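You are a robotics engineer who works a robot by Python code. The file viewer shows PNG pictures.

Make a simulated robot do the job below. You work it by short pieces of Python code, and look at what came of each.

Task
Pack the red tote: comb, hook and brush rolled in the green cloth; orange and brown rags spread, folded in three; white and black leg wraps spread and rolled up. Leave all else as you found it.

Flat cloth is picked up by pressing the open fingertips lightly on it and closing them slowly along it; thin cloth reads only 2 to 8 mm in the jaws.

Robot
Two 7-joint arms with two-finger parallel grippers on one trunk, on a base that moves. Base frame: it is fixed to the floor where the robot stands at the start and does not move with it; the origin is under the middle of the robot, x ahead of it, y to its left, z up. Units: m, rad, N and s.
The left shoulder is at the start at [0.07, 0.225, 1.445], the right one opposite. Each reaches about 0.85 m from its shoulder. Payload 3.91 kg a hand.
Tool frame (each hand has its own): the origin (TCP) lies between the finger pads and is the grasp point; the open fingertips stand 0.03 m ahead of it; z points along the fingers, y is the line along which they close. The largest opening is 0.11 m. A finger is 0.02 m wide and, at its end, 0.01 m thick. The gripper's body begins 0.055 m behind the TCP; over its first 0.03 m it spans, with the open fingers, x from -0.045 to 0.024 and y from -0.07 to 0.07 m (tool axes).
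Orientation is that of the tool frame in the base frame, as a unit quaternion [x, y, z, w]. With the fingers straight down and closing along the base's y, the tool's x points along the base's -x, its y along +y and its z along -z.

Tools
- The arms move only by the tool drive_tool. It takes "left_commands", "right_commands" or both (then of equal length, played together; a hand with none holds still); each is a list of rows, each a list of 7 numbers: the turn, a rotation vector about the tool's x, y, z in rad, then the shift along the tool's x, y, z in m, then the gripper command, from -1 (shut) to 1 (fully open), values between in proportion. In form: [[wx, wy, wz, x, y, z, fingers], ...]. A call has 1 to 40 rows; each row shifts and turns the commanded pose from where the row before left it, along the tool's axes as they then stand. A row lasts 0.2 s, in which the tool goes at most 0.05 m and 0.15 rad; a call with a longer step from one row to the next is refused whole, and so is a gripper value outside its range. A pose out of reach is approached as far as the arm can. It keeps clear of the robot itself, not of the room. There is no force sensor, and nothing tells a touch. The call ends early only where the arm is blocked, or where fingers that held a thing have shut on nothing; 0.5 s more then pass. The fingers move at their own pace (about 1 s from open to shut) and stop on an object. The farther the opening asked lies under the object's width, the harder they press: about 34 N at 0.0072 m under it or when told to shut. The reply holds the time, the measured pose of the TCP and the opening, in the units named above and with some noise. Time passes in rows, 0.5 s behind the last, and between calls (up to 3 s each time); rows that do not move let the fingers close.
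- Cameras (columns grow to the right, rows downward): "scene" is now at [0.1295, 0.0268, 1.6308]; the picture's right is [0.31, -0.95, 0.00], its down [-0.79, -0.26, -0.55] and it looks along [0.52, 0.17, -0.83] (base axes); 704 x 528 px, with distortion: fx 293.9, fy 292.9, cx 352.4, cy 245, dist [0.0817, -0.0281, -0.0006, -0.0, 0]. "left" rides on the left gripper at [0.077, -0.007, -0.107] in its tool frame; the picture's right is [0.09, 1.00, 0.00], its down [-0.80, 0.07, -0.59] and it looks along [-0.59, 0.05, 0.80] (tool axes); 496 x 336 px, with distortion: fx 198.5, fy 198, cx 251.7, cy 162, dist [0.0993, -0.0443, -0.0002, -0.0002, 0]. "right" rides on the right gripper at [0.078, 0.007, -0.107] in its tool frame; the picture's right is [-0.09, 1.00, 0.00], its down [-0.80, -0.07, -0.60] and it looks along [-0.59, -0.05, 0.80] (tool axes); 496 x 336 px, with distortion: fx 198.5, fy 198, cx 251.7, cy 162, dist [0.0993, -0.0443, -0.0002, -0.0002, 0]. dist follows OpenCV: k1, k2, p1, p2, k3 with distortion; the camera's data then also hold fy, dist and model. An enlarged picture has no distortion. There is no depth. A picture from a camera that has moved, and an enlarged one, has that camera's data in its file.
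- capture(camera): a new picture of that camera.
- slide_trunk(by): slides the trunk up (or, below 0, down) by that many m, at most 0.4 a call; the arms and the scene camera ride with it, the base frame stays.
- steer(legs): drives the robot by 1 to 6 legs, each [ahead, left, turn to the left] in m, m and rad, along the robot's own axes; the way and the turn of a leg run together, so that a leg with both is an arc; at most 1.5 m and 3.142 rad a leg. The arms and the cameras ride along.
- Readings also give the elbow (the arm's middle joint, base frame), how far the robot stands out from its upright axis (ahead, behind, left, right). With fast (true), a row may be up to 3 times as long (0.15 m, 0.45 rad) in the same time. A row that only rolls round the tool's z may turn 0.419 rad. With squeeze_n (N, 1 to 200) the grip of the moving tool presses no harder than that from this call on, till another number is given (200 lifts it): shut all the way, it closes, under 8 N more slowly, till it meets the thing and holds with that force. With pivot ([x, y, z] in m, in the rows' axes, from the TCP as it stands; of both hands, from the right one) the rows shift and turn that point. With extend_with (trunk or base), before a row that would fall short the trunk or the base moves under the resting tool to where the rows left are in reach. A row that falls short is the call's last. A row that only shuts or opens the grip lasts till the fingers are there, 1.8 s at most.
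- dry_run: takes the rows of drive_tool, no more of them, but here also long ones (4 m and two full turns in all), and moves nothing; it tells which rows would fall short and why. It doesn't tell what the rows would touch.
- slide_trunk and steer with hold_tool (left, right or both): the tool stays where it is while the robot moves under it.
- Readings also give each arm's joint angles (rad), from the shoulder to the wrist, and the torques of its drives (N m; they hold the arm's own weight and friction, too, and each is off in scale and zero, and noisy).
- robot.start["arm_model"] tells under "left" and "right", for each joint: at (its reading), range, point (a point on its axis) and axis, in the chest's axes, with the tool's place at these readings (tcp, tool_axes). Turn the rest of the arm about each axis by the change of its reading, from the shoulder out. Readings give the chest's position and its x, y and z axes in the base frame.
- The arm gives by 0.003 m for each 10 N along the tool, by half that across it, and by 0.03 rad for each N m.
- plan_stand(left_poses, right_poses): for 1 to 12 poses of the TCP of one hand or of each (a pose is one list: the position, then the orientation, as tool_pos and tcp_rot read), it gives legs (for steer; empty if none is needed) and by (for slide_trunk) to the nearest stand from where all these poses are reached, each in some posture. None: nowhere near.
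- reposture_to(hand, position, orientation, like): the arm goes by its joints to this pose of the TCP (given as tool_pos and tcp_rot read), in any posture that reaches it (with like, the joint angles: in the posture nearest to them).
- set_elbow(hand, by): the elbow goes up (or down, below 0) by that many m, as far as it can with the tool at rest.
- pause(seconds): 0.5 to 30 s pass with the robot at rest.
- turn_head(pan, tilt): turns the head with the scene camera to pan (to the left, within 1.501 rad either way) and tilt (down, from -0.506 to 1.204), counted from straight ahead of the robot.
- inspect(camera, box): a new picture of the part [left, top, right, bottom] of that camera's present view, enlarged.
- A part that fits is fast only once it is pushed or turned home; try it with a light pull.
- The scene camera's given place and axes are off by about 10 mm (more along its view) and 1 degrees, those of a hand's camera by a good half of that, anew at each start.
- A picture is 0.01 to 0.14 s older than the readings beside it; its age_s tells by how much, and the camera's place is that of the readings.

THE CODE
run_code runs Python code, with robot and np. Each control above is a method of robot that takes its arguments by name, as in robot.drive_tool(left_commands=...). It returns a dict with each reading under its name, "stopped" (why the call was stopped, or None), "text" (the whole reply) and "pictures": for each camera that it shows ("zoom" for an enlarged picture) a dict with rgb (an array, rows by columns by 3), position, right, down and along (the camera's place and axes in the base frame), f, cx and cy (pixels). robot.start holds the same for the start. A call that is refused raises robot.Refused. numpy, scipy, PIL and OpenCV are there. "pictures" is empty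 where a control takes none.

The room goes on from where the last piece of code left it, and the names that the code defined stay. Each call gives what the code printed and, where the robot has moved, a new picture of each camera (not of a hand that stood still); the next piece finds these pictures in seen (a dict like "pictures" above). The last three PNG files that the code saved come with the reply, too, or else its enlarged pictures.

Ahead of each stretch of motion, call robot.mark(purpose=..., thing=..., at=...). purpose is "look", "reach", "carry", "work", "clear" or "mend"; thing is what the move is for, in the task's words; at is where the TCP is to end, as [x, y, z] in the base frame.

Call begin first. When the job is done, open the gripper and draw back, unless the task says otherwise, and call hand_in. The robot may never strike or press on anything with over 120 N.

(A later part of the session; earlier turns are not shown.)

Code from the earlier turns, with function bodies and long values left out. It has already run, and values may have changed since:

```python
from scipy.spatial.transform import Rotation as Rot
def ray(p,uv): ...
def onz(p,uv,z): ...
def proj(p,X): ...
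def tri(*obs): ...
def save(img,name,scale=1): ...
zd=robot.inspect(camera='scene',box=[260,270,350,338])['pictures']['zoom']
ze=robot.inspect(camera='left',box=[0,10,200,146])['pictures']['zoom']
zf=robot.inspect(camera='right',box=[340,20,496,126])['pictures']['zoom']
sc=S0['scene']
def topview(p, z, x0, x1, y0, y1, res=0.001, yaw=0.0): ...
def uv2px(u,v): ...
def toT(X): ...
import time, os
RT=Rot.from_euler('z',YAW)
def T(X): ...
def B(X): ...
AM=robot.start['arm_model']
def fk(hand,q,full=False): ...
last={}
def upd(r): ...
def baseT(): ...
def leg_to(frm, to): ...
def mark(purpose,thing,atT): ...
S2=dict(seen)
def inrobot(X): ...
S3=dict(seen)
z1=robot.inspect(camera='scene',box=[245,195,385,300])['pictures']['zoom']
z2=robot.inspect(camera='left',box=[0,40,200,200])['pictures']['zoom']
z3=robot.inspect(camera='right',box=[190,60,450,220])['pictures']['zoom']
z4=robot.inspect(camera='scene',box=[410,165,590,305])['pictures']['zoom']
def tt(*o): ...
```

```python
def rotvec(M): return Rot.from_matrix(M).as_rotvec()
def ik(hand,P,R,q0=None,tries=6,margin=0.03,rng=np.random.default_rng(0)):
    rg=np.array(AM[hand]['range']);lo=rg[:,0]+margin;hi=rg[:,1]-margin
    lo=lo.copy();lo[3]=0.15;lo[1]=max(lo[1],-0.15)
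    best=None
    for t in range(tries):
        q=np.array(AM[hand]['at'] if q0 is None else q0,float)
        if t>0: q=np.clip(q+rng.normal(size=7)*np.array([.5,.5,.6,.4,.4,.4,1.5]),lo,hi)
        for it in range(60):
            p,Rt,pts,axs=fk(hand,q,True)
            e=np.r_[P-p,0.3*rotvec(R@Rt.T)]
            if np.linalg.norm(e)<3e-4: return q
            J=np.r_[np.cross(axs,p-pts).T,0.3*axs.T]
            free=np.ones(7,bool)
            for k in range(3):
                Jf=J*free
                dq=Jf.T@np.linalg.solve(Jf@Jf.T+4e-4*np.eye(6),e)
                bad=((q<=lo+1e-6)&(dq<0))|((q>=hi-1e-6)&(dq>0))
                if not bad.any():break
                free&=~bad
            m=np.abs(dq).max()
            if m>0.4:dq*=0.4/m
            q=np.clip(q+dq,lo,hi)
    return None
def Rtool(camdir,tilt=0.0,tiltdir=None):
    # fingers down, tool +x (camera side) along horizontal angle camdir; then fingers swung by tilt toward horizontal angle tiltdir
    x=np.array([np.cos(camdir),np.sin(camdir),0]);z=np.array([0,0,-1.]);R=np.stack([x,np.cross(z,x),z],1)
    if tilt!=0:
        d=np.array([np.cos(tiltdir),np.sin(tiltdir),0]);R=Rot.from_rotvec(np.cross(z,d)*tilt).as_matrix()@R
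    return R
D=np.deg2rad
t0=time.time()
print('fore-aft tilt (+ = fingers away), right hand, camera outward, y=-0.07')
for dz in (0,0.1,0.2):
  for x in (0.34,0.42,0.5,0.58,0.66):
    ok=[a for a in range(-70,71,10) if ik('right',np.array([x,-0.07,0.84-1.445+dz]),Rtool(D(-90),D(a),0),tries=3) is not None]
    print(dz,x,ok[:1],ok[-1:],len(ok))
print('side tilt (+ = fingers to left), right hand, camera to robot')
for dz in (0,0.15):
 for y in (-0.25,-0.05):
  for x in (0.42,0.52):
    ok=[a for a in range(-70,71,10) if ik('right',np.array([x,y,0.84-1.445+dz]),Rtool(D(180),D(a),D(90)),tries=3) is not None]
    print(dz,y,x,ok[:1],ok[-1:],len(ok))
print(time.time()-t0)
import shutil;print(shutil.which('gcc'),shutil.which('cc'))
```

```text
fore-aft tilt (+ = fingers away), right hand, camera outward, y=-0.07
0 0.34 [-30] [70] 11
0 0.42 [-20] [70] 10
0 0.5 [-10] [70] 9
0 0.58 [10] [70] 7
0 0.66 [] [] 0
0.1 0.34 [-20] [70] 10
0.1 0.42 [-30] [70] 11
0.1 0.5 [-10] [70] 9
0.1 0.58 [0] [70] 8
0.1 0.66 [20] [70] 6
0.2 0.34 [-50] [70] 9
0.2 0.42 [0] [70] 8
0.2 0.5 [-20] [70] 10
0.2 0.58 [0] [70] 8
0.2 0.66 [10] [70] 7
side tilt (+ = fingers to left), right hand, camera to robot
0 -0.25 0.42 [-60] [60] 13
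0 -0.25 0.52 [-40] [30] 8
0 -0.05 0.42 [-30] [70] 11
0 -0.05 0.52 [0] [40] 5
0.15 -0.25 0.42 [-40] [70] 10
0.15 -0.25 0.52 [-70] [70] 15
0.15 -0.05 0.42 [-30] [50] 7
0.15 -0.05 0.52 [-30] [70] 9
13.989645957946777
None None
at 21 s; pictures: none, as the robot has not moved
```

```python
def Rx(a):
    a=np.asarray(a,float);c,s=np.cos(a),np.sin(a);o=np.ones_like(a);z=0*a
    return np.stack([np.stack([o,z,z],-1),np.stack([z,c,-s],-1),np.stack([z,s,c],-1)],-2)
def Ry(a):
    a=np.asarray(a,float);c,s=np.cos(a),np.sin(a);o=np.ones_like(a);z=0*a
    return np.stack([np.stack([c,z,s],-1),np.stack([z,o,z],-1),np.stack([-s,z,c],-1)],-2)
def Rz(a):
    a=np.asarray(a,float);c,s=np.cos(a),np.sin(a);o=np.ones_like(a);z=0*a
    return np.stack([np.stack([c,-s,z],-1),np.stack([s,c,z],-1),np.stack([z,z,o],-1)],-2)
_q4=np.linspace(0.14,2.51,200)
_w=np.einsum('nij,j->ni',Ry(_q4),[0.0207,0,-0.30])+[-0.02,0,-0.285];_n=np.linalg.norm(_w,axis=1)
_G7,_G6=np.meshgrid(np.linspace(-3,3,90),np.linspace(-2.0,2.0,60),indexing='ij')
def ikall(hand,P,R,margin=0.02):
    sg=1 if hand=='left' else -1
    S=np.array([0.066,0.223 if sg>0 else -0.227,0]);W6=P-0.19*R[:,2]-S;R0=R@np.diag([-1.,1,-1])
    def f(q7,q6):
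        F5=R0@Rz(-sg*q7)@Ry(q6)
        w=np.einsum('...ji,j->...i',F5,W6)+[0,0,0.075];n=np.linalg.norm(w,axis=-1)
        q4=np.interp(-n,-_n,_q4,left=np.nan,right=np.nan)
        return w[...,0]-np.interp(q4,_q4,_w[:,0]),F5,w,q4
    e=f(_G7,_G6)[0];a7=[];a6=[]
    m=e[:,:-1]*e[:,1:]<0;t=e[:,:-1][m]/(e[:,:-1][m]-e[:,1:][m]);a7.append(_G7[:,:-1][m]);a6.append(_G6[:,:-1][m]+t*(_G6[0,1]-_G6[0,0]))
    m=e[:-1]*e[1:]<0;t=e[:-1][m]/(e[:-1][m]-e[1:][m]);a6.append(_G6[:-1][m]);a7.append(_G7[:-1][m]+t*(_G7[1,0]-_G7[0,0]))
    q7=np.concatenate(a7);q6=np.concatenate(a6)
    if len(q7)==0:return np.zeros((0,7))
    e,F5,w,q4=f(q7,q6);out=[]
    for flip in (1,-1):
        zf=np.interp(q4,_q4,_w[:,2])
        th=np.arctan2(flip*w[:,1],-flip*w[:,2]);good=(zf*flip<0)
        q5=-th*sg
        Rs=F5@Rx(th)@Ry(q4)
        q2=np.arcsin(np.clip(-Rs[:,1,2],-1,1));q1=-np.arctan2(Rs[:,0,2],Rs[:,2,2]);q3=np.arctan2(Rs[:,1,0],Rs[:,1,1])
        Q=np.stack([q1,sg*q2,sg*q3,q4,q5,q6,q7],1)[good];out.append(Q)
    Q=np.concatenate(out);rg=np.array(AM[hand]['range'])
    return Q[np.all((Q>rg[:,0]+margin)&(Q<rg[:,1]-margin),1)]
for h in('left','right'):
    P,R=fk(h,AM[h]['at']);Q=ikall(h,P,R);k=np.argmin(np.linalg.norm(Q-AM[h]['at'],axis=1));print(len(Q),Q[k],AM[h]['at'],fk(h,Q[0])[0]-P)
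def rng_(f,angs=range(-80,81,10)):
    return ''.join('#' if len(f(a))>3 else ('+' if len(f(a)) else '.') for a in angs)
print('fore-aft tilt -80..80 (+ = fingers away), right hand, camera outward, y=-0.07')
for dz in (0,0.1,0.2,0.3):
  for x in (0.34,0.42,0.5,0.58,0.66):
    print(dz,x,rng_(lambda a:ikall('right',np.array([x,-0.07,0.84-1.445+dz]),Rtool(D(-90),D(a),0))))
print('side tilt (+ = fingers to left), right hand, camera to robot')
for dz in (0,0.12,0.24):
 for y in (-0.25,-0.1,0.05):
    print(dz,y,[rng_(lambda a:ikall('right',np.array([x,y,0.84-1.445+dz]),Rtool(D(180),D(a),D(90)))) for x in (0.42,0.52)])
```

```text
58 [ 0.0981  0.0397  0.6423  1.6424 -0.1411 -1.7415 -0.5056] [0.09372, 0.04224, 0.63425, 1.63921, -0.11449, -1.73905, -0.52395] [0.0012 0.0001 0.0022]
41 [ 0.013  -0.0043 -0.6605  1.7475  0.0207 -1.7555  0.6404] [0.00785, -0.00838, -0.64996, 1.74533, -0.01239, -1.75475, 0.66235] [0.0012 0.0004 0.0016]
fore-aft tilt -80..80 (+ = fingers away), right hand, camera outward, y=-0.07
0 0.34 ...##############
0 0.42 .....############
0 0.5 .......##########
0 0.58 .........#######.
0 0.66 .................
0.1 0.34 ...##############
0.1 0.42 ...+#############
0.1 0.5 .....############
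0.1 0.58 .......##########
0.1 0.66 ..........#######
0.2 0.34 ...##############
0.2 0.42 ....#############
0.2 0.5 ......###########
0.2 0.58 ......###########
0.2 0.66 ........#########
0.3 0.34 ++###############
0.3 0.42 ....#############
0.3 0.5 .....############
0.3 0.58 .......##########
0.3 0.66 .......##########
side tilt (+ = fingers to left), right hand, camera to robot
0 -0.25 ['..#############..', '....########.....']
0 -0.1 ['...#############.', '......#######....']
0 0.05 ['......##########.', '..........##.....']
0.12 -0.25 ['...##############', '.###############.']
0.12 -0.1 ['....#############', '...##############']
0.12 0.05 ['....#############', '......###########']
0.24 -0.25 ['.....############', '....+############']
0.24 -0.1 ['.......+#########', '.....############']
0.24 0.05 ['.......+#########', '.....############']
at 21 s; pictures: none, as the robot has not moved
```

```python
from scipy.spatial.transform import Slerp
RTm=RT.as_matrix()
def meas(h):
    return T(last[h+'_tool_pos']),RTm.T@Rot.from_quat(last[h+'_tcp_rot']).as_matrix()
cmd={}
def resync(hs=('left','right')):
    for h in hs:
        p,R=meas(h);cmd[h]=[p,R,cmd[h][2] if h in cmd else 0.11]
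def chestT():
    return T(last['chest position']),RTm.T@np.array(last['chest axes']).T
def reachable(h,p,R):
    c,C=chestT();return ikall(h,C.T@(np.array(p)-c),C.T@R)
class Plan:
    def __init__(s): s.seq={h:[(cmd[h][0].copy(),cmd[h][1].copy(),cmd[h][2])] for h in('left','right')};s.used=set()
    def cur(s,h): return s.seq[h][-1]
    def to(s,L=None,R=None,v=0.04,w=0.13,n=None,via=None,ease=False):
        # L,R = (pos, rot, opening); None entries keep; via = {hand:[control points]} makes a Bezier curve
        tg={}
        for h,t in(('left',L),('right',R)):
            c=s.cur(h)
            if t is not None: s.used.add(h)
            t=t or (None,None,None)
            tg[h]=(c[0] if t[0] is None else np.array(t[0],float),c[1] if t[1] is None else t[1],c[2] if t[2] is None else t[2])
        curves={};N=1
        for h in tg:
            c=s.cur(h);P=np.array([c[0]]+list((via or {}).get(h,[]))+[tg[h][0]],float)
            ts=np.linspace(0,1,101)[:,None,None];Q=P[None]
            while Q.shape[1]>1: Q=Q[:,:-1]*(1-ts)+Q[:,1:]*ts
            Q=Q[:,0];d=np.r_[0,np.cumsum(np.linalg.norm(np.diff(Q,axis=0),axis=1))];curves[h]=(Q,d)
            ang=np.linalg.norm(rotvec(c[1].T@tg[h][1]))
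            N=max(N,int(np.ceil(d[-1]/v-1e-6)),int(np.ceil(ang/w-1e-6)))
        if ease: N=int(np.ceil(N*1.25))+1
        if n: N=max(N,n)
        f=np.arange(1,N+1)/N
        if ease:
            sp=np.minimum(1,np.minimum(np.arange(N)+1,N-np.arange(N))/max(2,N*0.25));f=np.cumsum(sp)/sp.sum()
        for h in tg:
            c=s.cur(h);Q,d=curves[h];rv=rotvec(c[1].T@tg[h][1])
            for x in f:
                p=np.array([np.interp(x*d[-1],d,Q[:,k]) for k in range(3)]) if d[-1]>1e-9 else tg[h][0].copy()
                s.seq[h].append((p,c[1]@Rot.from_rotvec(rv*x).as_matrix(),c[2]+(tg[h][2]-c[2])*x))
        return s
    def hold(s,n): return s.to(n=n)
    def rows(s,h):
        out=[]
        for a,b in zip(s.seq[h][:-1],s.seq[h][1:]):
            out.append([float(x) for x in np.r_[rotvec(a[1].T@b[1]),a[1].T@(b[0]-a[0]),np.clip(b[2]/0.055-1,-1,1)]])
        return out
    def check(s):
        kw={h+'_commands':s.rows(h)[:40] for h in s.used};r=robot.dry_run(**kw);print(r['text'][:900]);return s
    def run(s,**kw):
        rows={h:s.rows(h) for h in s.used};n=len(s.seq['left'])-1;k=int(np.ceil(n/40));m=int(np.ceil(n/k))
        for i in range(0,n,m):
            r=upd(robot.drive_tool(**{h+'_commands':rows[h][i:i+m] for h in s.used},**kw))
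            j=min(n,i+m)
            for h in s.used: cmd[h]=list(s.seq[h][j])
            extra=[l for l in r['text'].split('\n') if l and l.split(':')[0] not in last]
            if extra: print('NOTE',extra)
            if r.get('stopped') or any('short' in l for l in extra):
                resync(s.used);status();raise RuntimeError('call ended early')
        status(s.used);return r
def status(hs=('left','right')):
    for h in sorted(hs):
        p,R=meas(h);print(h,'at',p,'err mm',np.round((p-cmd[h][0])*1000,1),'rot err',np.round(rotvec(R@cmd[h][1].T),3),'w',last[h+'_width'],'q',np.round(last[h+'_joint angles'],2))
mark('reach','green cloth',[0.945,0.355,0.9])
upd(robot.steer(legs=[[0.052,0,0]]))
upd(robot.slide_trunk(by=-0.10))
resync();print(baseT(),chestT());status()
RR=Rtool(D(180));RL=Rtool(D(0))
pl=Plan().to(L=([1.27,0.36,0.99],RL,0.06),R=([0.945,0.355,0.90],RR,0.11),ease=True).check()
pl.run()
```

```text
[ 0.9858  0.8272 -1.57  ] (array([0.9873, 0.8224, 1.3446]), array([[ 0.0023,  1.    ,  0.0013],
       [-1.    ,  0.0023, -0.0026],
       [-0.0026, -0.0013,  1.    ]]))
left at [1.4428 0.4173 0.8983] err mm [0. 0. 0.] rot err [0. 0. 0.] w 0.11 q [ 0.1   0.04  0.64  1.64 -0.12 -1.74 -0.52]
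right at [0.9945 0.4508 0.902 ] err mm [0. 0. 0.] rot err [0. 0. 0.] w 0.11 q [ 0.01 -0.01 -0.65  1.75 -0.02 -1.76  0.67]
right hand would fall short: row 7, 8, 9, 10, 11, 12, 13, 14, 15, 16, 17 (row 7: the arm would meet the robot's body; short by 0.007 m and 0.087 rad; another posture of the arm reaches the last pose; with extend_with the robot looks for a place from which the rows are in reach)
left at [1.3797 0.3976 0.9318] err mm [109.7  37.6 -58.2] rot err [0.006 0.001 1.005] w 0.092 q [ 0.11 -0.04  0.56  1.76 -0.32 -1.85 -0.81]
right at [0.9785 0.4231 0.9006] err mm [33.5 68.1  0.6] rot err [ 0.002 -0.004 -1.102] w 0.11 q [ 0.02 -0.14 -0.39  1.66 -0.61 -1.77  0.52]
at 28 s; pictures: scene, right, left
```

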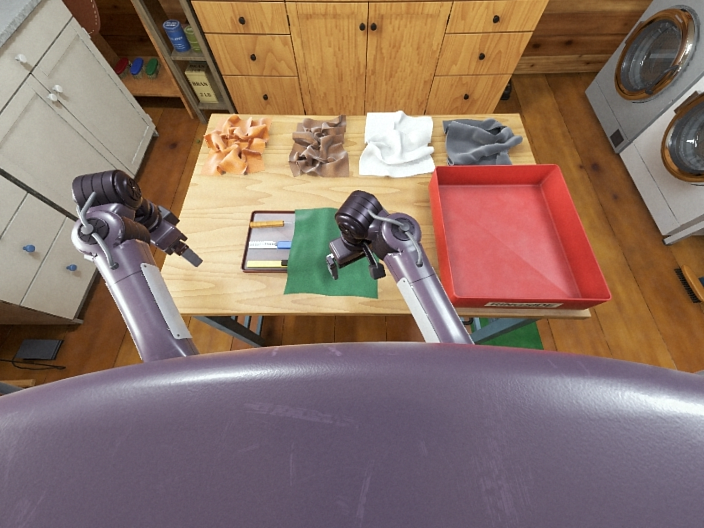

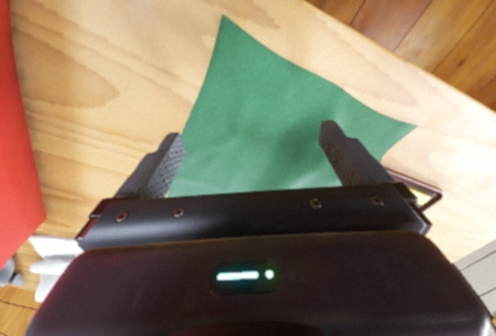

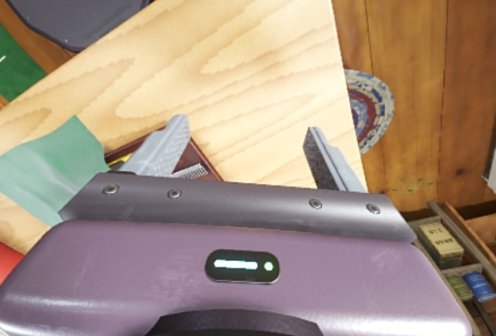

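```python
S4=dict(seen)
r=robot.dry_run(right_commands=[[0,0,0,0,0,0,1]]);print(r['text']);print([k for k in r])
def elbow(h,q): return fk(h,q,True)[2][3]
def showQ(h,p,R,k=8):
    Q=reachable(h,p,R)
    if not len(Q): print('none');return Q
    E=np.array([elbow(h,q) for q in Q]);o=np.argsort(E[:,2])
    for i in o[np.linspace(0,len(o)-1,min(k,len(o))).astype(int)]: print(np.round(Q[i],2),np.round(E[i],3))
    return Q[o]
showQ('right',[0.945,0.355,0.90],RR,12);print();showQ('left',[1.27,0.36,0.99],RL,12);
```

```text
every row is in reach
['stopped', 'text', 'every row is in reach', 'pictures']
[ 0.19 -0.09 -0.41  1.51 -0.04 -1.72 -1.11] [ 0.142 -0.191 -0.289]
[ 0.21 -0.07 -0.49  1.51  0.24 -1.72 -1.31] [ 0.146 -0.196 -0.288]
[ 0.23 -0.06 -0.54  1.49  0.42 -1.73 -1.45] [ 0.15  -0.199 -0.287]
[ 0.25 -0.05 -0.59  1.47  0.6  -1.74 -1.58] [ 0.157 -0.2   -0.285]
[ 0.23 -0.19 -0.18  1.43 -0.85 -1.75 -0.51] [ 0.153 -0.168 -0.281]
[ 0.33 -0.05 -0.7   1.39  1.04 -1.77 -1.92] [ 0.178 -0.198 -0.277]
[ 0.38 -0.05 -0.75  1.33  1.24 -1.8  -2.08] [ 0.19  -0.197 -0.272]
[ 1.03  0.27 -1.36  1.26 -1.45 -0.51  0.91] [ 0.321 -0.288 -0.147]
[ 1.2   0.28 -1.63  1.31 -1.32 -0.31  1.  ] [ 0.34  -0.289 -0.107]
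[ 1.38  0.24 -1.91  1.36 -1.15 -0.1   1.13] [ 0.356 -0.279 -0.061]
[ 1.58  0.13 -2.23  1.42 -0.92  0.1   1.31] [ 0.366 -0.252 -0.008]
[ 1.74 -0.01 -2.49  1.46 -0.66  0.25  1.52] [ 0.364 -0.212  0.034]

[ 1.3   0.98 -1.49  1.68 -1.44 -0.17  0.68] [ 0.244  0.461 -0.047]
[ 1.41  0.98 -1.65  1.7  -1.37 -0.12  0.71] [ 0.248  0.461 -0.029]
[ 1.44  0.98 -1.69  1.7  -1.35 -0.1   0.71] [ 0.249  0.461 -0.024]
[ 1.59  0.96 -1.89  1.72 -1.27 -0.03  0.75] [ 0.254  0.458 -0.001]
[ 1.68  0.94 -2.01  1.73 -1.21  0.    0.78] [0.258 0.454 0.013]
[ 1.74  0.92 -2.1   1.74 -1.17  0.03  0.8 ] [0.26  0.451 0.024]
[ 1.86  0.87 -2.27  1.76 -1.07  0.1   0.84] [0.266 0.442 0.048]
[ 1.87  0.86 -2.29  1.76 -1.06  0.1   0.85] [0.267 0.441 0.05 ]
[ 1.99  0.79 -2.47  1.78 -0.93  0.17  0.91] [0.274 0.427 0.076]
[ 1.99  0.78 -2.48  1.78 -0.93  0.17  0.91] [0.275 0.426 0.077]
at 28 s; pictures: scene
```

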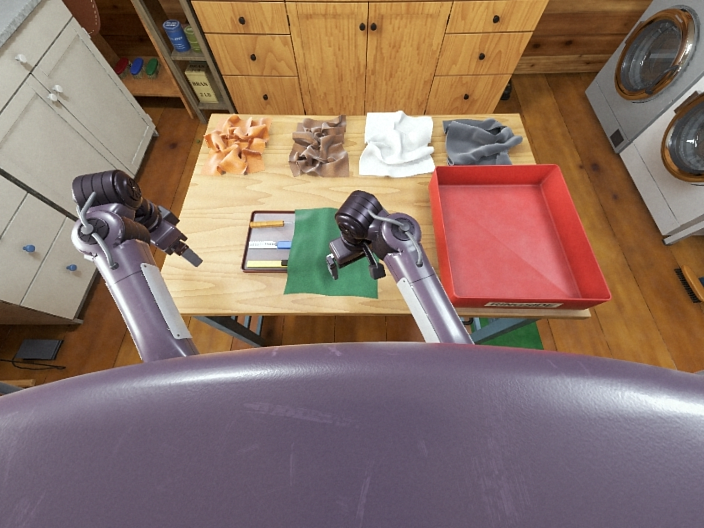

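```python
def br(Q,h='right'):
    if not len(Q): return '.'
    lo=np.any((np.abs(Q[:,2])<1.0)&(Q[:,1]>-0.07)&(np.abs(Q[:,4])<1.0)&(Q[:,5]<-0.3));hi=np.any((Q[:,2]<-1.0)&(Q[:,1]>-0.07)&(Q[:,4]<0))
    return '#' if lo and hi else 'l' if lo else 'h' if hi else '?'
def rng2(f,angs=range(-80,81,10)):
    s=''.join(br(f(a)) for a in angs);return s[:8]+'['+s[8]+']'+s[9:]
for y in (-0.07,-0.2):
 print('fore-aft, y',y)
 for dz in (0,0.1,0.2):
    print(dz,[rng2(lambda a:ikall('right',np.array([x,y,0.84-1.445+dz]),Rtool(D(-90),D(a),0))) for x in (0.34,0.42,0.5,0.58)])
for cam in(180,0):
 print('side tilt cam',cam)
 for dz in (0,0.1,0.2):
  for y in (-0.25,-0.1,0.05):
    print(dz,y,[rng2(lambda a:ikall('right',np.array([x,y,0.84-1.445+dz]),Rtool(D(cam),D(a),D(90)))) for x in (0.38,0.45,0.52)])
```

```text
fore-aft, y -0.07
0 ['...??hh#[#]####l???', '.....??#[#]####l???', '.......?[#]#####???', '........[.]?####??.']
0.1 ['...?hh##[#]#####hhh', '...??hh#[#]#####l?h', '.....??h[#]######??', '.......?[l]######??']
0.2 ['...hhhhh[#]##h###h?', '....?hhh[#]#######h', '......h#[#]#######h', '......??[h]#######?']
fore-aft, y -0.2
0 ['...l####[#]##lll???', '.....l##[#]###ll???', '......l#[#]###ll???', '........[.]####l???']
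0.1 ['...hhh##[#]###ll???', '.....h##[#]###lll??', '.....l##[#]####ll??', '.......l[#]####ll??']
0.2 ['...hhhhh[#]###ll#??', '....hhhh[#]####lll?', '.....hh#[#]####lll?', '.....ll#[#]#####ll?']
side tilt cam 180
0 -0.25 ['.hhh####[#]##hhhhh.', '..hh####[#]####h...', '....####[#]###.....']
0 -0.1 ['...?h###[#]###hhhhh', '....?###[#]###hhh..', '......?l[#]####....']
0 0.05 ['......??[#]#####hhh', '.......?[?]####hh..', '........[.].??.....']
0.1 -0.25 ['...#####[#]hhhhhhhh', '??######[#]hhhhhhhh', '.hh#####[#]##hh#h..']
0.1 -0.1 ['....#l##[#]hhhhhhhh', '.??##l##[#]hhhhhhhh', '...??l##[#]#hhhhhhh']
0.1 0.05 ['....????[h]hhh#hhhh', '.....???[h]hhhhhhhh', '.......?[?]?hhhhhh?']
0.2 -0.25 ['......##[#]#hhhhhhh', '....h###[#]#hhhhhhh', '....####[#]##hhhhhh']
0.2 -0.1 ['.....??l[#]##hhhhhh', '....??##[#]#hhhhhhh', '.....l##[#]hhhhhhhh']
0.2 0.05 ['.......l[#]hhhhhhhh', '......??[h]hhhhhhhh', '.....???[?]hhhhhhhh']
side tilt cam 0
0 -0.25 ['.hhh####[#]##hhhhh.', '..hh####[#]####h...', '....####[#]###.....']
0 -0.1 ['...?h###[#]###hhhhh', '....?###[#]###hhh..', '......?l[#]###h....']
0 0.05 ['......??[#]#####hhh', '.......?[?]####hh..', '........[.].??.....']
0.1 -0.25 ['...#####[#]hhhhhhhh', '??######[#]hhhhhhhh', '.hh#####[#]#hhh#h..']
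0.1 -0.1 ['....#l##[#]hhhhhhhh', '.??##l##[#]hhhhhhhh', '...??l##[#]#hhhhhhh']
0.1 0.05 ['....????[h]hhh#hhhh', '.....???[h]hhhhhhhh', '.......?[?]?hhhhhh?']
0.2 -0.25 ['....hh##[#]#hhhhhhh', '....h###[#]##hhhhhh', '?...####[#]##hhhhhh']
0.2 -0.1 ['....??h#[#]#hhhhhhh', '....??##[#]#hhhhhhh', '.....l##[#]hhhhhhhh']
0.2 0.05 ['......?l[#]hhhhhhhh', '......??[h]hhhhhhhh', '.....???[?]hhhhhhhh']
at 28 s; pictures: none, as the robot has not moved
```

```python
resync()
def jpath(h,q1):
    q0=np.array(last[h+'_joint angles']);c,C=chestT();out=[]
    for t in np.linspace(0,1,9):
        p,R=fk(h,q0+(q1-q0)*t);out.append(np.r_[c+C@(p+0.03*R[:,2]),np.rad2deg(np.arccos(-R[2,2]))])
    return np.array(out)
def pickQ(h,p,R,q5=-1.1):
    Q=reachable(h,p,R);Q=Q[(Q[:,2]<-1.0)&(Q[:,4]<0)];return Q[np.argmin(np.abs(Q[:,4]-q5))]
qR=pickQ('right',[0.945,0.355,0.90],RR,-1.15);print(qR);print(jpath('right',qR))
qL=pickQ('left',[1.22,0.35,0.95],RL,-1.15);print(qL);print(jpath('left',qL))
```

```text
[ 1.3822  0.2366 -1.9126  1.3568 -1.1538 -0.1017  1.1331]
[[ 0.9774  0.4259  0.8719  0.355 ]
 [ 1.0533  0.3761  0.9134 15.9219]
 [ 1.1205  0.3598  0.9462 27.1138]
 [ 1.1674  0.3673  0.9586 33.18  ]
 [ 1.1851  0.3837  0.948  33.8517]
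 [ 1.1688  0.3952  0.9209 29.6113]
 [ 1.1189  0.3934  0.8902 21.5978]
 [ 1.0411  0.3776  0.8702 11.2958]
 [ 0.9452  0.3538  0.8716  0.1933]]
[ 1.5686  0.7749 -1.9985  1.6416 -1.1416 -0.0339  0.858 ]
code21:6: RuntimeWarning: invalid value encountered in arccos
  p,R=fk(h,q0+(q1-q0)*t);out.append(np.r_[c+C@(p+0.03*R[:,2]),np.rad2deg(np.arccos(-R[2,2]))])
[[ 1.378   0.4009  0.9035     nan]
 [ 1.3106  0.2434  1.0072 24.4926]
 [ 1.199   0.1541  1.1128 44.6473]
 [ 1.0752  0.1333  1.1749 57.0452]
 [ 0.9799  0.1578  1.1709 59.2747]
 [ 0.9465  0.1992  1.1104 51.6174]
 [ 0.9876  0.2418  1.0267 36.9801]
 [ 1.0899  0.2879  0.9565 18.9034]
 [ 1.2208  0.3491  0.9219  0.1065]]
at 28 s; pictures: none, as the robot has not moved
```

```python
def _check(s,quiet=True):
    n=len(s.seq['left'])-1
    kw={h+'_commands':s.rows(h)[:40] for h in s.used};r=robot.dry_run(**kw)
    if 'every row is in reach' not in r['text']:
        print(r['text'][:1200]);raise RuntimeError('dry run fails; nothing moved')
    return s
Plan.check=_check
def _go(s,**kw): return s.check().run(**kw)
Plan.go=_go
def repost(h,p,R,q):
    r=upd(robot.reposture_to(hand=h,position=[float(x) for x in B(p)],orientation=[float(x) for x in Rot.from_matrix(RTm@R).as_quat()],like=[float(x) for x in q]))
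    cmd[h][0]=np.array(p,float);cmd[h][1]=R;status([h]);return r
mark('reach','green cloth',[0.945,0.355,0.90])
upd(robot.steer(legs=[[0,0.085,0]]));resync();print(baseT())
qR=pickQ('right',[0.945,0.355,0.90],RR,-1.15);print(qR);print(jpath('right',qR))
r=repost('right',[0.945,0.355,0.90],RR,qR);print(r['text'])
```

```text
[ 1.0665  0.8289 -1.568 ]
[ 1.342   0.493  -1.8428  1.4836 -1.1708 -0.1695  0.9866]
[[ 1.0605  0.4256  0.8719  0.1385]
 [ 1.1174  0.3731  0.9083 15.3863]
 [ 1.1668  0.3501  0.9349 26.0235]
 [ 1.1981  0.348   0.9429 31.573 ]
 [ 1.2026  0.3549  0.9313 31.9442]
 [ 1.1761  0.3608  0.9074 27.7461]
 [ 1.1194  0.361   0.8826 20.144 ]
 [ 1.039   0.3569  0.8682 10.5476]
 [ 0.9451  0.3539  0.8714  0.2239]]
right at [0.9454 0.3551 0.8998] err mm [ 0.4  0.1 -0.2] rot err [ 0.001 -0.004 -0.002] w 0.11 q [ 1.31  0.51 -1.8   1.5  -1.19 -0.2   0.98]
clock: 33.1
left_tool_pos: [1.3145, 0.7537, 0.932]
left_tcp_rot: [0.808, 0.589, -0.001, -0.003]
left_width: 0.092
left_joint angles: [0.112, -0.038, 0.56, 1.761, -0.323, -1.852, -0.812]
left_joint torques: [12.76, 4.53, -0.84, 10.43, -0.07, -0.09, 0.02]
left_elbow: [1.073, 1.01, 1.049]
right_tool_pos: [0.8253, 0.5821, 0.8998]
right_tcp_rot: [-0.126, 0.992, 0.001, 0.002]
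right_width: 0.11
right_joint angles: [1.311, 0.508, -1.799, 1.497, -1.194, -0.201, 0.981]
right_joint torques: [14.77, -0.47, 7.73, 1.58, -0.12, -0.08, 0.15]
right_elbow: [0.567, 0.658, 1.271]
trunk travel left (down, up): [-0.84, 0.1]
robot x, y, heading: [0.8228, 1.0711, -1.315]
stands out: [0.54, 0.26, 0.45, 0.43]
chest position: [0.8268, 1.0639, 1.3448]
chest axes: [[0.2545, -0.9671, -0.0038], [0.9671, 0.2545, -0.0003], [0.0013, -0.0036, 1.0]]
head pan, tilt: [0.0, 1.1]
at 33 s; pictures: scene, right, left
```

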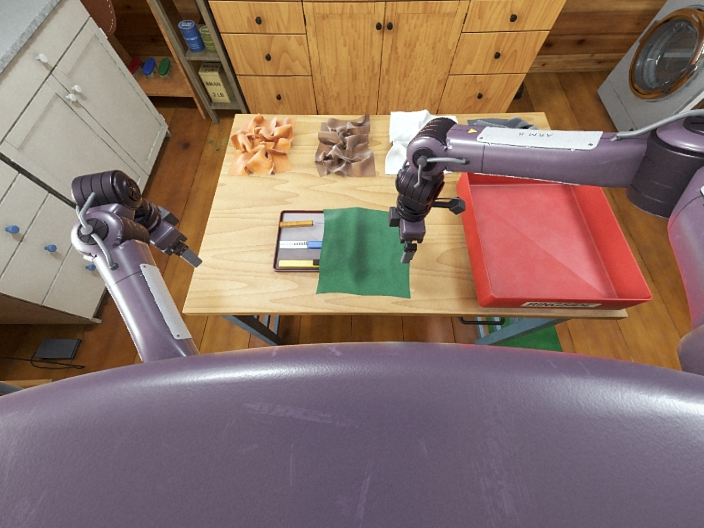

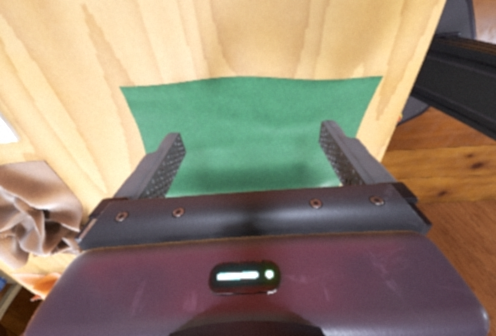

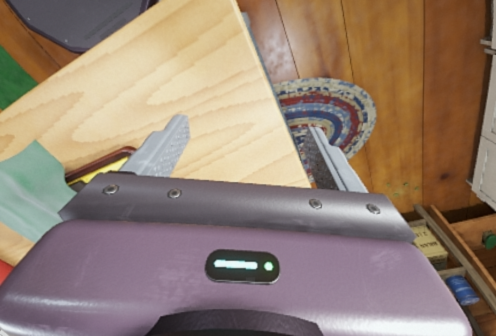

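```python
S5=dict(seen);M5={h:meas(h) for h in('left','right')}
y1=robot.inspect(camera='scene',box=[265,190,435,317])['pictures']['zoom']
y2=robot.inspect(camera='right',box=[100,50,250,152])['pictures']['zoom']
y3=robot.inspect(camera='right',box=[270,50,420,152])['pictures']['zoom']
```

```text
at 33 s; pictures: 039_zoom.png, 040_zoom.png, 041_zoom.png
```

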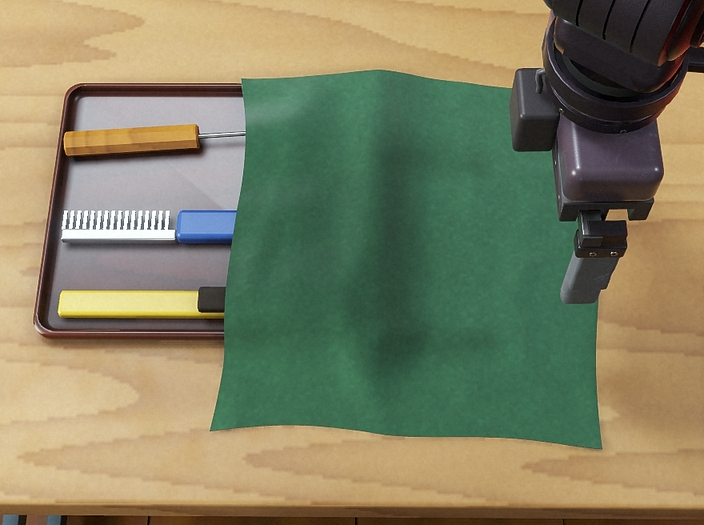

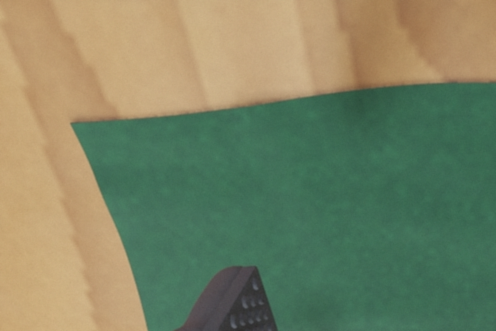

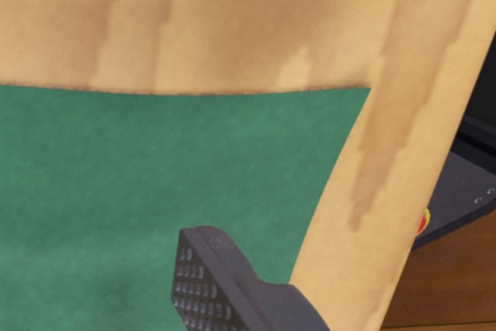

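```python
from scipy.optimize import least_squares
CAL={k:np.zeros(6) for k in('scene','left','right')}
def corr(p,cam,c=None):
    c=CAL[cam] if c is None else c
    A=np.stack([p['right'],p['down'],p['along']],1);A2=A@Rot.from_rotvec(c[:3]).as_matrix()
    q=dict(p);q['position']=np.array(p['position'])+A@c[3:];q['right'],q['down'],q['along']=A2.T;return q
def toolpt(M,x): return B(M[0]+M[1]@np.array(x))
def toolfromcam(p,h):
    pass
OBS=[ # name, cam, pic, uv, sigma px
('gNR','scene',z1,(649,482),2),('gNR','right',z3,(37,79),1.5),('gNR','right',S4['right'],(222,14),1),('gNR','scene',y1,(602,449),2),('gNR','right',y3,(372,87),2),('gNR','right',S3['right'],(209,97),1),
('gNL','scene',z1,(239,463),2),('gNL','left',z2,(149,32),1.5),('gNL','right',z3,(339,73),1.5),('gNL','right',S4['right'],(417,126),1),('gNL','left',S4['left'],(76,115),1),('gNL','scene',y1,(210,431),2),('gNL','left',S5['left'],(36,139),1),
('gFR','right',y2,(70,123),2),('gFR','scene',z1,(647,103),2),('gFR','scene',sc,(305,193),1),('gNR','scene',sc,(237,187),1),('gNL','scene',sc,(254,148),1),
('tc','scene',S3['scene'],(177,303),1),('tc','left',S3['left'],(284,47),1),('tc','scene',S5['scene'],(183,312),1),('tc','scene',sc,(262,105),1),('tc','scene',S2['scene'],(257,69),1),
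('br','scene',z1,(83,341),3),('br','left',z2,(320,154),3),('br','right',z3,(438,153),3),('br','scene',y1,(58,313),3),
('rim','scene',zd,(355,260),5),('rim','left',ze,(122,94),3),('rim','right',zf,(393,213),4),('rim','scene',z4,(467,43),4),
]
p3L=(T([1.2786,0.8183,0.9971]),RTm.T@Rot.from_quat([0.612,0.791,-0.002,-0.002]).as_matrix())
KN=[('right',y2,(256,266),toolpt(M5['right'],[.01,-.055,.03]),2),('right',y3,(181,229),toolpt(M5['right'],[.01,.055,.03]),2),('right',y3,(171,297),toolpt(M5['right'],[-.01,.055,.03]),3),
('left',z2,(401,151),toolpt(p3L,[.01,-.055,.03]),2),('left',z2,(406,196),toolpt(p3L,[-.01,-.055,.03]),3),('left',S3['left'],(320,128),toolpt(p3L,[.01,.055,.03]),1),
('scene',y1,(579,302),toolpt(M5['right'],[0,.063,.03]),3)]
ONTAB={'gNR':0.002,'gFR':0.002,'tc':-0.002}
def calibrate(verbose=True):
    names=sorted({o[0] for o in OBS});X0=[tri(*[(o[2],o[3]) for o in OBS if o[0]==n])[0] for n in names]
    def res(x):
        C={k:x[6*i:6*i+6] for i,k in enumerate(CAL)};X=dict(zip(names,x[19:].reshape(-1,3)));r=[]
        for n,cam,p,uv,s in OBS:
            d=np.linalg.norm(X[n]-p['position']);sg=np.hypot(s,0.001*p['f']/d);r+=list((proj(corr(p,cam,C[cam]),X[n])[0]-uv)/sg)
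        for cam,p,uv,Xk,s in KN:
            d=np.linalg.norm(Xk-p['position']);sg=np.hypot(s,0.0007*p['f']/d);r+=list((proj(corr(p,cam,C[cam]),Xk)[0]-uv)/sg)
        for k in C:
            f=1 if k=='scene' else .6;r+=list(C[k][:3]/(0.012*f))+list(C[k][3:]/(np.array([.007,.007,.012])*f))
        for n,dz in ONTAB.items(): r.append((X[n][2]-x[18]-dz)/0.002)
        return np.array(r)
    s=least_squares(res,np.r_[np.zeros(18),0.8,np.ravel(X0)],loss='soft_l1',x_scale=0.01)
    for i,k in enumerate(CAL): CAL[k]=s.x[6*i:6*i+6]
    cov=np.linalg.inv(s.jac.T@s.jac)
    print(CAL);print('table z',s.x[18],'+-',np.sqrt(cov[18,18]),'rms',np.sqrt(np.mean(s.fun**2)))
    if verbose:
        for n,X in zip(names,s.x[19:].reshape(-1,3)): print(n,T(X))
        print(np.round(res(s.x)[:2*(len(OBS)+len(KN))].reshape(-1,2).T,1))
    return s.x[18]
ZT=calibrate()
```

```text
{'scene': array([ 0.0021, -0.0007,  0.0139, -0.0023, -0.0011,  0.0035]), 'left': array([-0.0028, -0.0026, -0.0075,  0.0037,  0.0047, -0.0027]), 'right': array([ 0.002 ,  0.0039, -0.0021,  0.0005,  0.0003, -0.0049])}
table z 0.7977641298025451 +- 0.002405219044822051 rms 0.5083750052601144
br [1.2658 0.3945 0.8048]
gFR [0.9165 0.2257 0.7991]
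gNL [1.1668 0.4695 0.7962]
gNR [0.9281 0.4861 0.8003]
rim [0.4344 0.1432 0.879 ]
tc [1.4842 0.5092 0.7959]
[[-0.3  0.1 -0.1 -0.2  0.1 -0.2  0.2 -0.3 -0.   0.1  0.1  0.  -0.   0.1
   0.  -0.5 -0.   1.6 -0.3 -0.1  0.2 -0.  -0.3 -0.1  0.1  0.1  0.2 -0.1
  -0.3 -0.   0.4  0.1 -0.1 -0.1 -0.1  0.5  0.3  0.2]
 [-0.2  0.1  0.   0.3 -0.1 -0.1 -0.5  0.   0.1 -0.2 -1.3 -0.4 -0.2 -0.1
  -0.4 -0.3  0.5 -0.1  0.3  0.5  0.4 -0.5  0.6 -0.2  0.2 -0.1  0.3  0.5
   2.1 -0.4  1.  -0.3  0.   1.5 -0.1  1.  -0.9 -0.2]]
at 33 s; pictures: none, as the robot has not moved
```

```python
tq0=np.array(last['right_joint torques'])
mark('reach','green cloth',[0.945,0.355,0.8265])
pl=Plan().to(R=([0.945,0.355,0.84],None,None),v=0.03).to(R=([0.945,0.355,0.8265],None,None),v=0.005)
pl.go()
print(tq0,last['right_joint torques'])
def force(h,tq0):
    q=np.array(last[h+'_joint angles']);p,R,pts,axs=fk(h,q,True);J=np.cross(axs,p+0.03*R[:,2]-pts)
    F=np.linalg.lstsq(J,-(np.array(last[h+'_joint torques'])-tq0),rcond=None)[0];return chestT()[1]@F
print(force('right',tq0))
```

```text
right at [0.9456 0.3549 0.8311] err mm [ 0.6 -0.1  4.6] rot err [-0.001 -0.004 -0.   ] w 0.11 q [ 1.19  0.43 -1.84  1.3  -1.06 -0.22  0.87]
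[14.77 -0.47  7.73  1.58 -0.12 -0.08  0.15] [11.15, -0.32, 4.59, 0.44, 0.88, -0.11, 0.03]
[-0.8927  2.5904 13.5761]
at 34 s; pictures: scene, right
```

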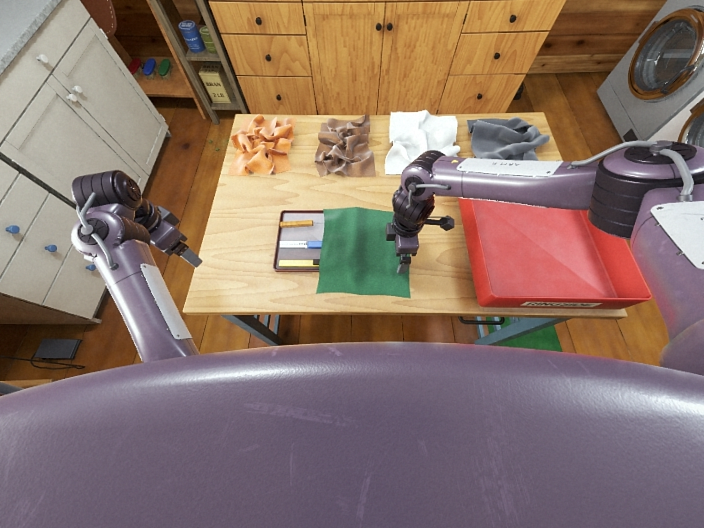

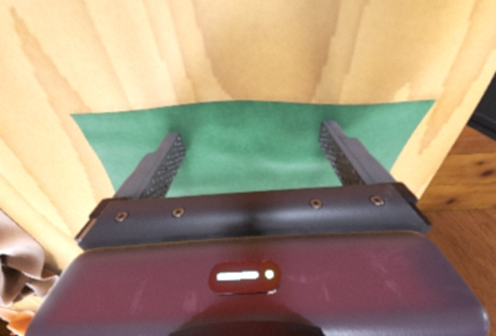

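```python
ZT=0.800
mark('work','green cloth',[0.822,0.357,0.8297])
pl=Plan().to(R=([0.942,0.355,0.8297],None,None)).to(R=([0.822,0.357,0.8297],None,None),v=0.012,ease=True)
pl.go()
x1=robot.inspect(camera='scene',box=[265,180,485,320])['pictures']['zoom'];save(x1['rgb'],'a.png')
```

```text
right at [0.8237 0.3564 0.8311] err mm [ 1.7 -0.6  1.4] rot err [-0.001 -0.006 -0.002] w 0.11 q [ 1.22  0.72 -1.9   1.4  -0.97 -0.16  0.67]
at 38 s; pictures: scene, right, a.png
```

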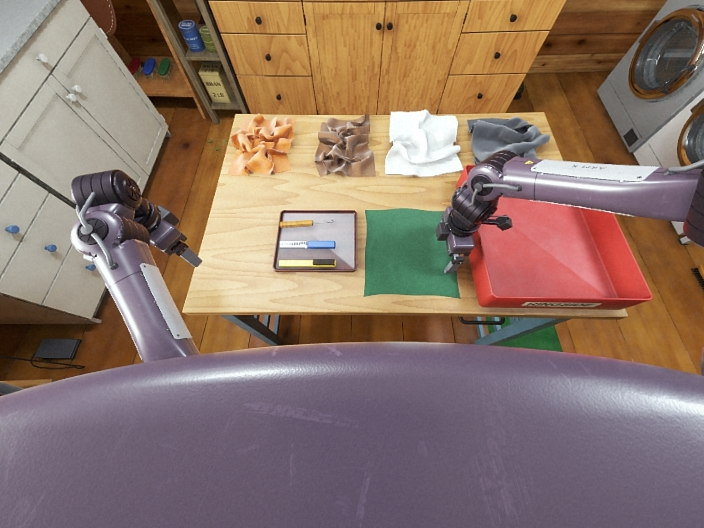

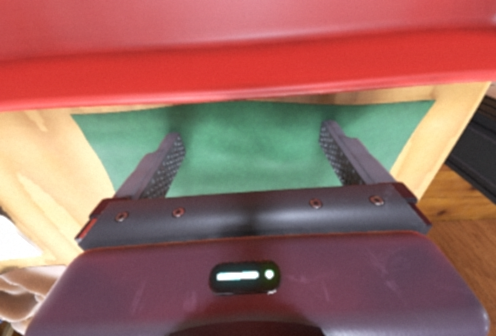

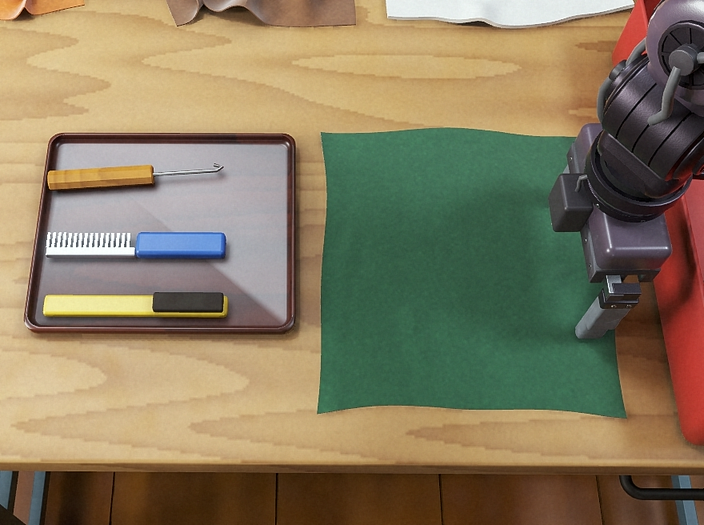

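```python
def zoom(box,cam='scene'):
    return corr(robot.inspect(camera=cam,box=box)['pictures']['zoom'],cam)
def at(p,uv,z=0.801): return T(onz(p,uv,z))
x1=corr(x1,'scene')
for uv in [(320,132),(317,413),(627,417),(450,128)]: print('cloth',at(x1,uv))
x2=zoom([268,203,368,278])
x3=zoom([0,110,200,240],'left')
```

```text
cloth [1.0354 0.2189 0.801 ]
cloth [1.0453 0.4795 0.801 ]
cloth [0.8056 0.4857 0.801 ]
cloth [0.9181 0.2163 0.801 ]
at 38 s; pictures: 049_zoom.png, 050_zoom.png
```

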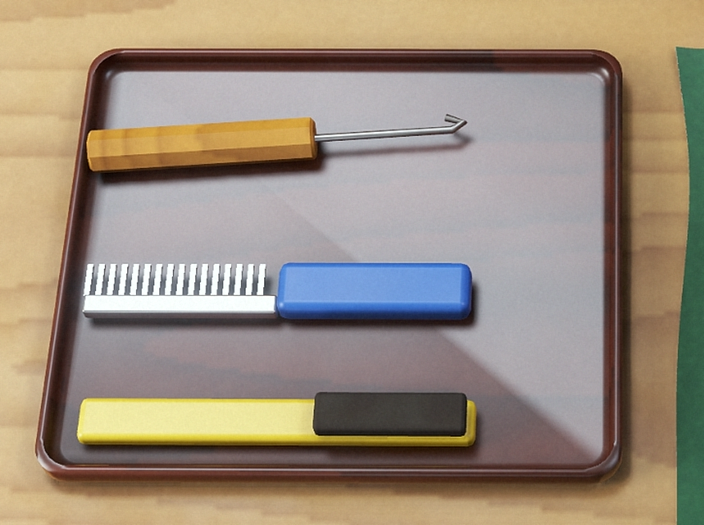

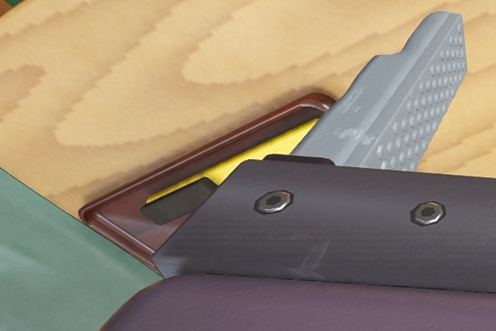

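```python
for n,uv,z in [('hookA',(88,150),.812),('hookB',(315,138),.812),('tip',(466,123),.812),('combA',(84,308),.808),('combH1',(278,288),.812),('combH2',(472,288),.812),('cf',(375,263),.812),('cn',(375,320),.805),('brA',(79,418),.812),('brB',(476,418),.812),('bf',(200,399),.812),('bn',(200,445),.804),('trayFL',(92,52),.812),('trayFR',(620,52),.812),('trayNR',(618,470),.812),('trayNL',(40,465),.812)]:
    print(n,at(x2,uv,z))
print(tt((x2,(466,434)),(x3,(141,209))), tt((x2,(40,465)),(x3,(330,99))), tt((x2,(618,470)),(x3,(82,214))))
RN=Rtool(D(90))
print('pick');showQ('right',[1.17,0.34,0.835],RR);print('place');showQ('right',[0.97,0.35,0.835],RN);print('place, cam away');showQ('right',[0.97,0.35,0.835],Rtool(D(-90)));
```

```text
hookA [1.2727 0.2721 0.812 ]
hookB [1.1818 0.2677 0.812 ]
tip [1.1212 0.2615 0.812 ]
combA [1.2682 0.341  0.808 ]
combH1 [1.1928 0.3353 0.812 ]
combH2 [1.1176 0.3364 0.812 ]
cf [1.1556 0.3249 0.812 ]
cn [1.1555 0.3462 0.805 ]
brA [1.2643 0.3892 0.812 ]
brB [1.1153 0.3911 0.812 ]
bf [1.2194 0.382  0.812 ]
bn [1.2197 0.3974 0.804 ]
trayFL [1.2758 0.2251 0.812 ]
trayFR [1.0585 0.2283 0.812 ]
trayNR [1.0624 0.4128 0.812 ]
trayNL [1.2769 0.408  0.812 ]
(array([1.1187, 0.3977, 0.8143]), [0.0008, 0.0008]) (array([1.2796, 0.4023, 0.8025]), [0.0017, 0.0017]) (array([1.0623, 0.4094, 0.8047]), [0.0004, 0.0004])
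pick
[ 0.46 -0.34 -0.59  0.85  0.01 -1.41 -0.91] [ 0.206 -0.117 -0.242]
[ 0.49 -0.31 -0.59  0.84 -0.2  -1.41 -0.71] [ 0.213 -0.124 -0.241]
[ 0.53 -0.29 -0.6   0.81 -0.41 -1.38 -0.51] [ 0.224 -0.129 -0.236]
[ 0.64 -0.28 -0.66  0.7  -0.73 -1.29 -0.17] [ 0.249 -0.133 -0.219]
[ 0.73 -0.28 -0.75  0.6  -0.9  -1.17  0.03] [ 0.267 -0.131 -0.202]
[ 0.84 -0.29 -0.92  0.49 -1.03 -0.98  0.24] [ 0.285 -0.125 -0.179]
[ 0.93 -0.32 -1.12  0.4  -1.1  -0.78  0.38] [ 0.295 -0.114 -0.159]
[ 1.01 -0.37 -1.39  0.32 -1.15 -0.51  0.54] [ 0.299 -0.099 -0.14 ]
place
[ 0.15 -0.05 -0.3   1.4   0.   -1.56  0.3 ] [ 0.13  -0.207 -0.293]
[ 0.16 -0.07 -0.37  1.37  0.48 -1.55 -0.1 ] [ 0.134 -0.197 -0.291]
[ 0.25 -0.01 -0.2   1.29 -0.91 -1.52  1.11] [ 0.16  -0.22  -0.285]
[ 0.26 -0.23 -0.32  1.2   1.22 -1.43 -0.84] [ 0.161 -0.151 -0.275]
[ 0.31 -0.37 -0.13  1.14  1.38 -1.25 -1.12] [ 0.17  -0.115 -0.259]
[ 0.74  0.32 -1.02  1.15 -1.35 -0.78  2.08] [ 0.269 -0.306 -0.207]
[ 1.17  0.35 -1.8   1.24 -1.1  -0.24  2.45] [ 0.33  -0.313 -0.115]
[ 1.57  0.1  -2.54  1.36 -0.62  0.17  2.92] [ 0.366 -0.244 -0.017]
place, cam away
[ 0.15 -0.05 -0.31  1.4   0.04 -1.56 -2.87] [ 0.13  -0.207 -0.293]
[ 0.18 -0.1  -0.39  1.34  0.68 -1.54  2.87] [ 0.139 -0.19  -0.289]
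[ 0.23 -0.16 -0.38  1.26  1.03 -1.5   2.53] [ 0.152 -0.171 -0.283]
[ 0.38  0.07 -0.31  1.18 -1.29 -1.39 -1.59] [ 0.195 -0.241 -0.271]
[ 0.5   0.17 -0.53  1.13 -1.39 -1.19 -1.34] [ 0.223 -0.268 -0.253]
[ 0.78  0.34 -1.11  1.16 -1.33 -0.71 -1.02] [ 0.277 -0.31  -0.198]
[ 1.17  0.35 -1.8   1.24 -1.1  -0.24 -0.7 ] [ 0.33  -0.313 -0.115]
[ 1.57  0.1  -2.54  1.36 -0.62  0.17 -0.22] [ 0.366 -0.244 -0.017]
at 38 s; pictures: none, as the robot has not moved
```

```python
RP=Rtool(D(180),D(22),D(0))       # pick: fingers lean toward +u
RQ=Rot.from_euler('z',-np.pi/2).as_matrix()@RP
showQ('right',[1.16,0.336,0.836],RP,5);showQ('right',[0.96,0.37,0.836],RQ,5)
mark('reach','comb',[1.16,0.336,0.836])
pl=Plan().to(R=([0.828,0.357,0.86],None,0.10),v=0.02).to(R=([1.148,0.336,0.872],RP,0.046),via={'right':[[0.86,0.357,0.92],[1.08,0.336,0.92]]},ease=True)
pl.go()
h1=zoom([130,60,380,230],'right');save(h1['rgb'],'a.png')
```

```text
[ 0.32 -0.31 -0.21  1.02 -0.5  -1.25 -0.79] [ 0.175 -0.132 -0.264]
[ 0.48 -0.16 -0.42  0.91 -0.89 -1.05 -0.26] [ 0.218 -0.17  -0.253]
[ 0.76 -0.   -1.01  0.84 -1.04 -0.55  0.3 ] [ 0.281 -0.208 -0.209]
[ 1.08  0.03 -1.72  0.92 -0.85 -0.03  0.82] [ 0.331 -0.217 -0.142]
[ 1.43 -0.15 -2.5   1.06 -0.29  0.31  1.52] [ 0.356 -0.171 -0.055]
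[-0.11  0.06 -0.45  1.67  0.42 -1.16  0.03] [ 0.051 -0.234 -0.3  ]
[-0.15 -0.19 -0.3   1.64  0.68 -1.06 -0.44] [ 0.041 -0.164 -0.293]
[ 0.17  0.46 -0.74  1.66 -0.45 -1.15  1.25] [ 0.128 -0.348 -0.268]
[ 0.78  0.62 -1.45  1.63 -0.78 -0.89  2.12] [ 0.248 -0.386 -0.179]
[ 1.53  0.24 -2.49  1.65 -0.57 -0.48  2.93] [ 0.36  -0.286 -0.027]
right at [1.1482 0.3361 0.8721] err mm [0.2 0.1 0.1] rot err [-0.001  0.003  0.002] w 0.045 q [ 1.16  0.14 -1.71  1.12 -0.9  -0.06  0.91]
at 43 s; pictures: scene, right, a.png
```

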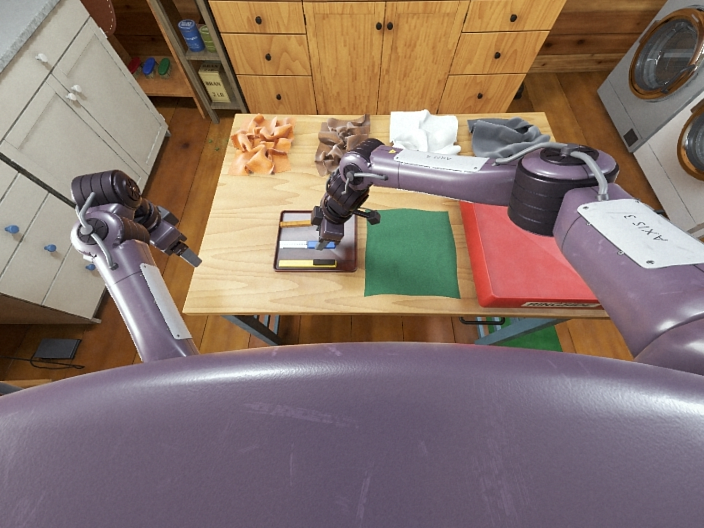

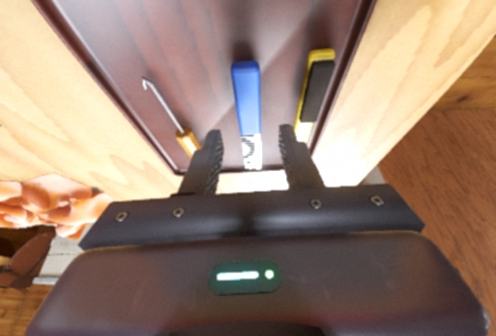

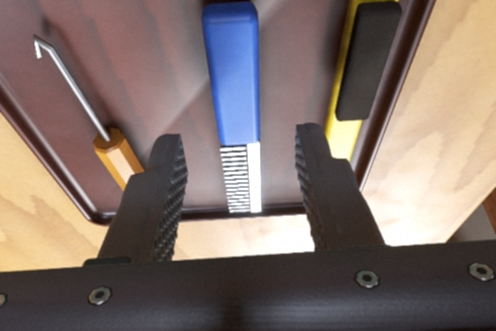

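```python
print('comb junction',tt((h1,(240,144)),(x2,(280,287))))
print('comb end',tt((h1,(229,8)),(x2,(469,286))))
print('hook junction',tt((h1,(109,141)),(x2,(316,138))))
print('hook tip',tt((h1,(35,38)),(x2,(466,123))))
print('bristle',tt((h1,(349,120)),(x2,(315,410))),tt((h1,(380,3)),(x2,(464,410))))
for uv in [(221,144),(260,141),(203,12),(256,8)]: print(at(h1,uv,.811))
for uv in [(338,120),(361,120),(325,140),(358,140)]: print(at(h1,uv,.816),at(h1,uv,.81))
for uv in [(95,143),(122,135)]: print(at(h1,uv,.811))
```

```text
comb junction (array([1.192 , 0.3351, 0.8134]), [0.0005, 0.0005])
comb end (array([1.1183, 0.3361, 0.8115]), [0.001, 0.001])
hook junction (array([1.1811, 0.2691, 0.8145]), [0.0001, 0.0001])
hook tip (array([1.1211, 0.2626, 0.8135]), [0.0001, 0.0001])
bristle (array([1.1756, 0.3886, 0.817 ]), [0.0007, 0.0007]) (array([1.1189, 0.3899, 0.8156]), [0.0008, 0.0008])
[1.1942 0.3245 0.811 ]
[1.1941 0.3453 0.811 ]
[1.1184 0.3271 0.811 ]
[1.1187 0.3466 0.811 ]
[1.1769 0.3832 0.816 ] [1.1835 0.385  0.81  ]
[1.1781 0.3944 0.816 ] [1.1849 0.3967 0.81  ]
[1.1912 0.3785 0.816 ] [1.1985 0.3801 0.81  ]
[1.1932 0.3956 0.816 ] [1.2006 0.398  0.81  ]
[1.1858 0.2593 0.811 ]
[1.1813 0.2752 0.811 ]
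at 43 s; pictures: none, as the robot has not moved
```

```python
mark('reach','comb',[1.163,0.3357,0.8365])
Plan().to(R=([1.163,0.3357,0.8365],None,0.04),v=0.014).hold(1).to(R=(None,None,0.0)).go(squeeze_n=15)
w=last['right_width']
if 0.014<w<0.026:
    mark('carry','comb',[0.96,0.38,0.8345])
    Plan().to(R=([1.155,0.337,0.86],None,None),v=0.015).to(R=([0.96,0.38,0.85],RQ,None),via={'right':[[1.12,0.345,0.89],[0.97,0.38,0.89]]},ease=True).to(R=([0.96,0.38,0.8345],None,None),v=0.008).go()
```

```text
right at [1.1663 0.3327 0.8474] err mm [ 3.3 -3.  10.9] rot err [-0.013 -0.014  0.002] w 0.0 q [ 1.12  0.05 -1.75  0.97 -0.83 -0.02  0.86]
at 46 s; pictures: scene, right
```

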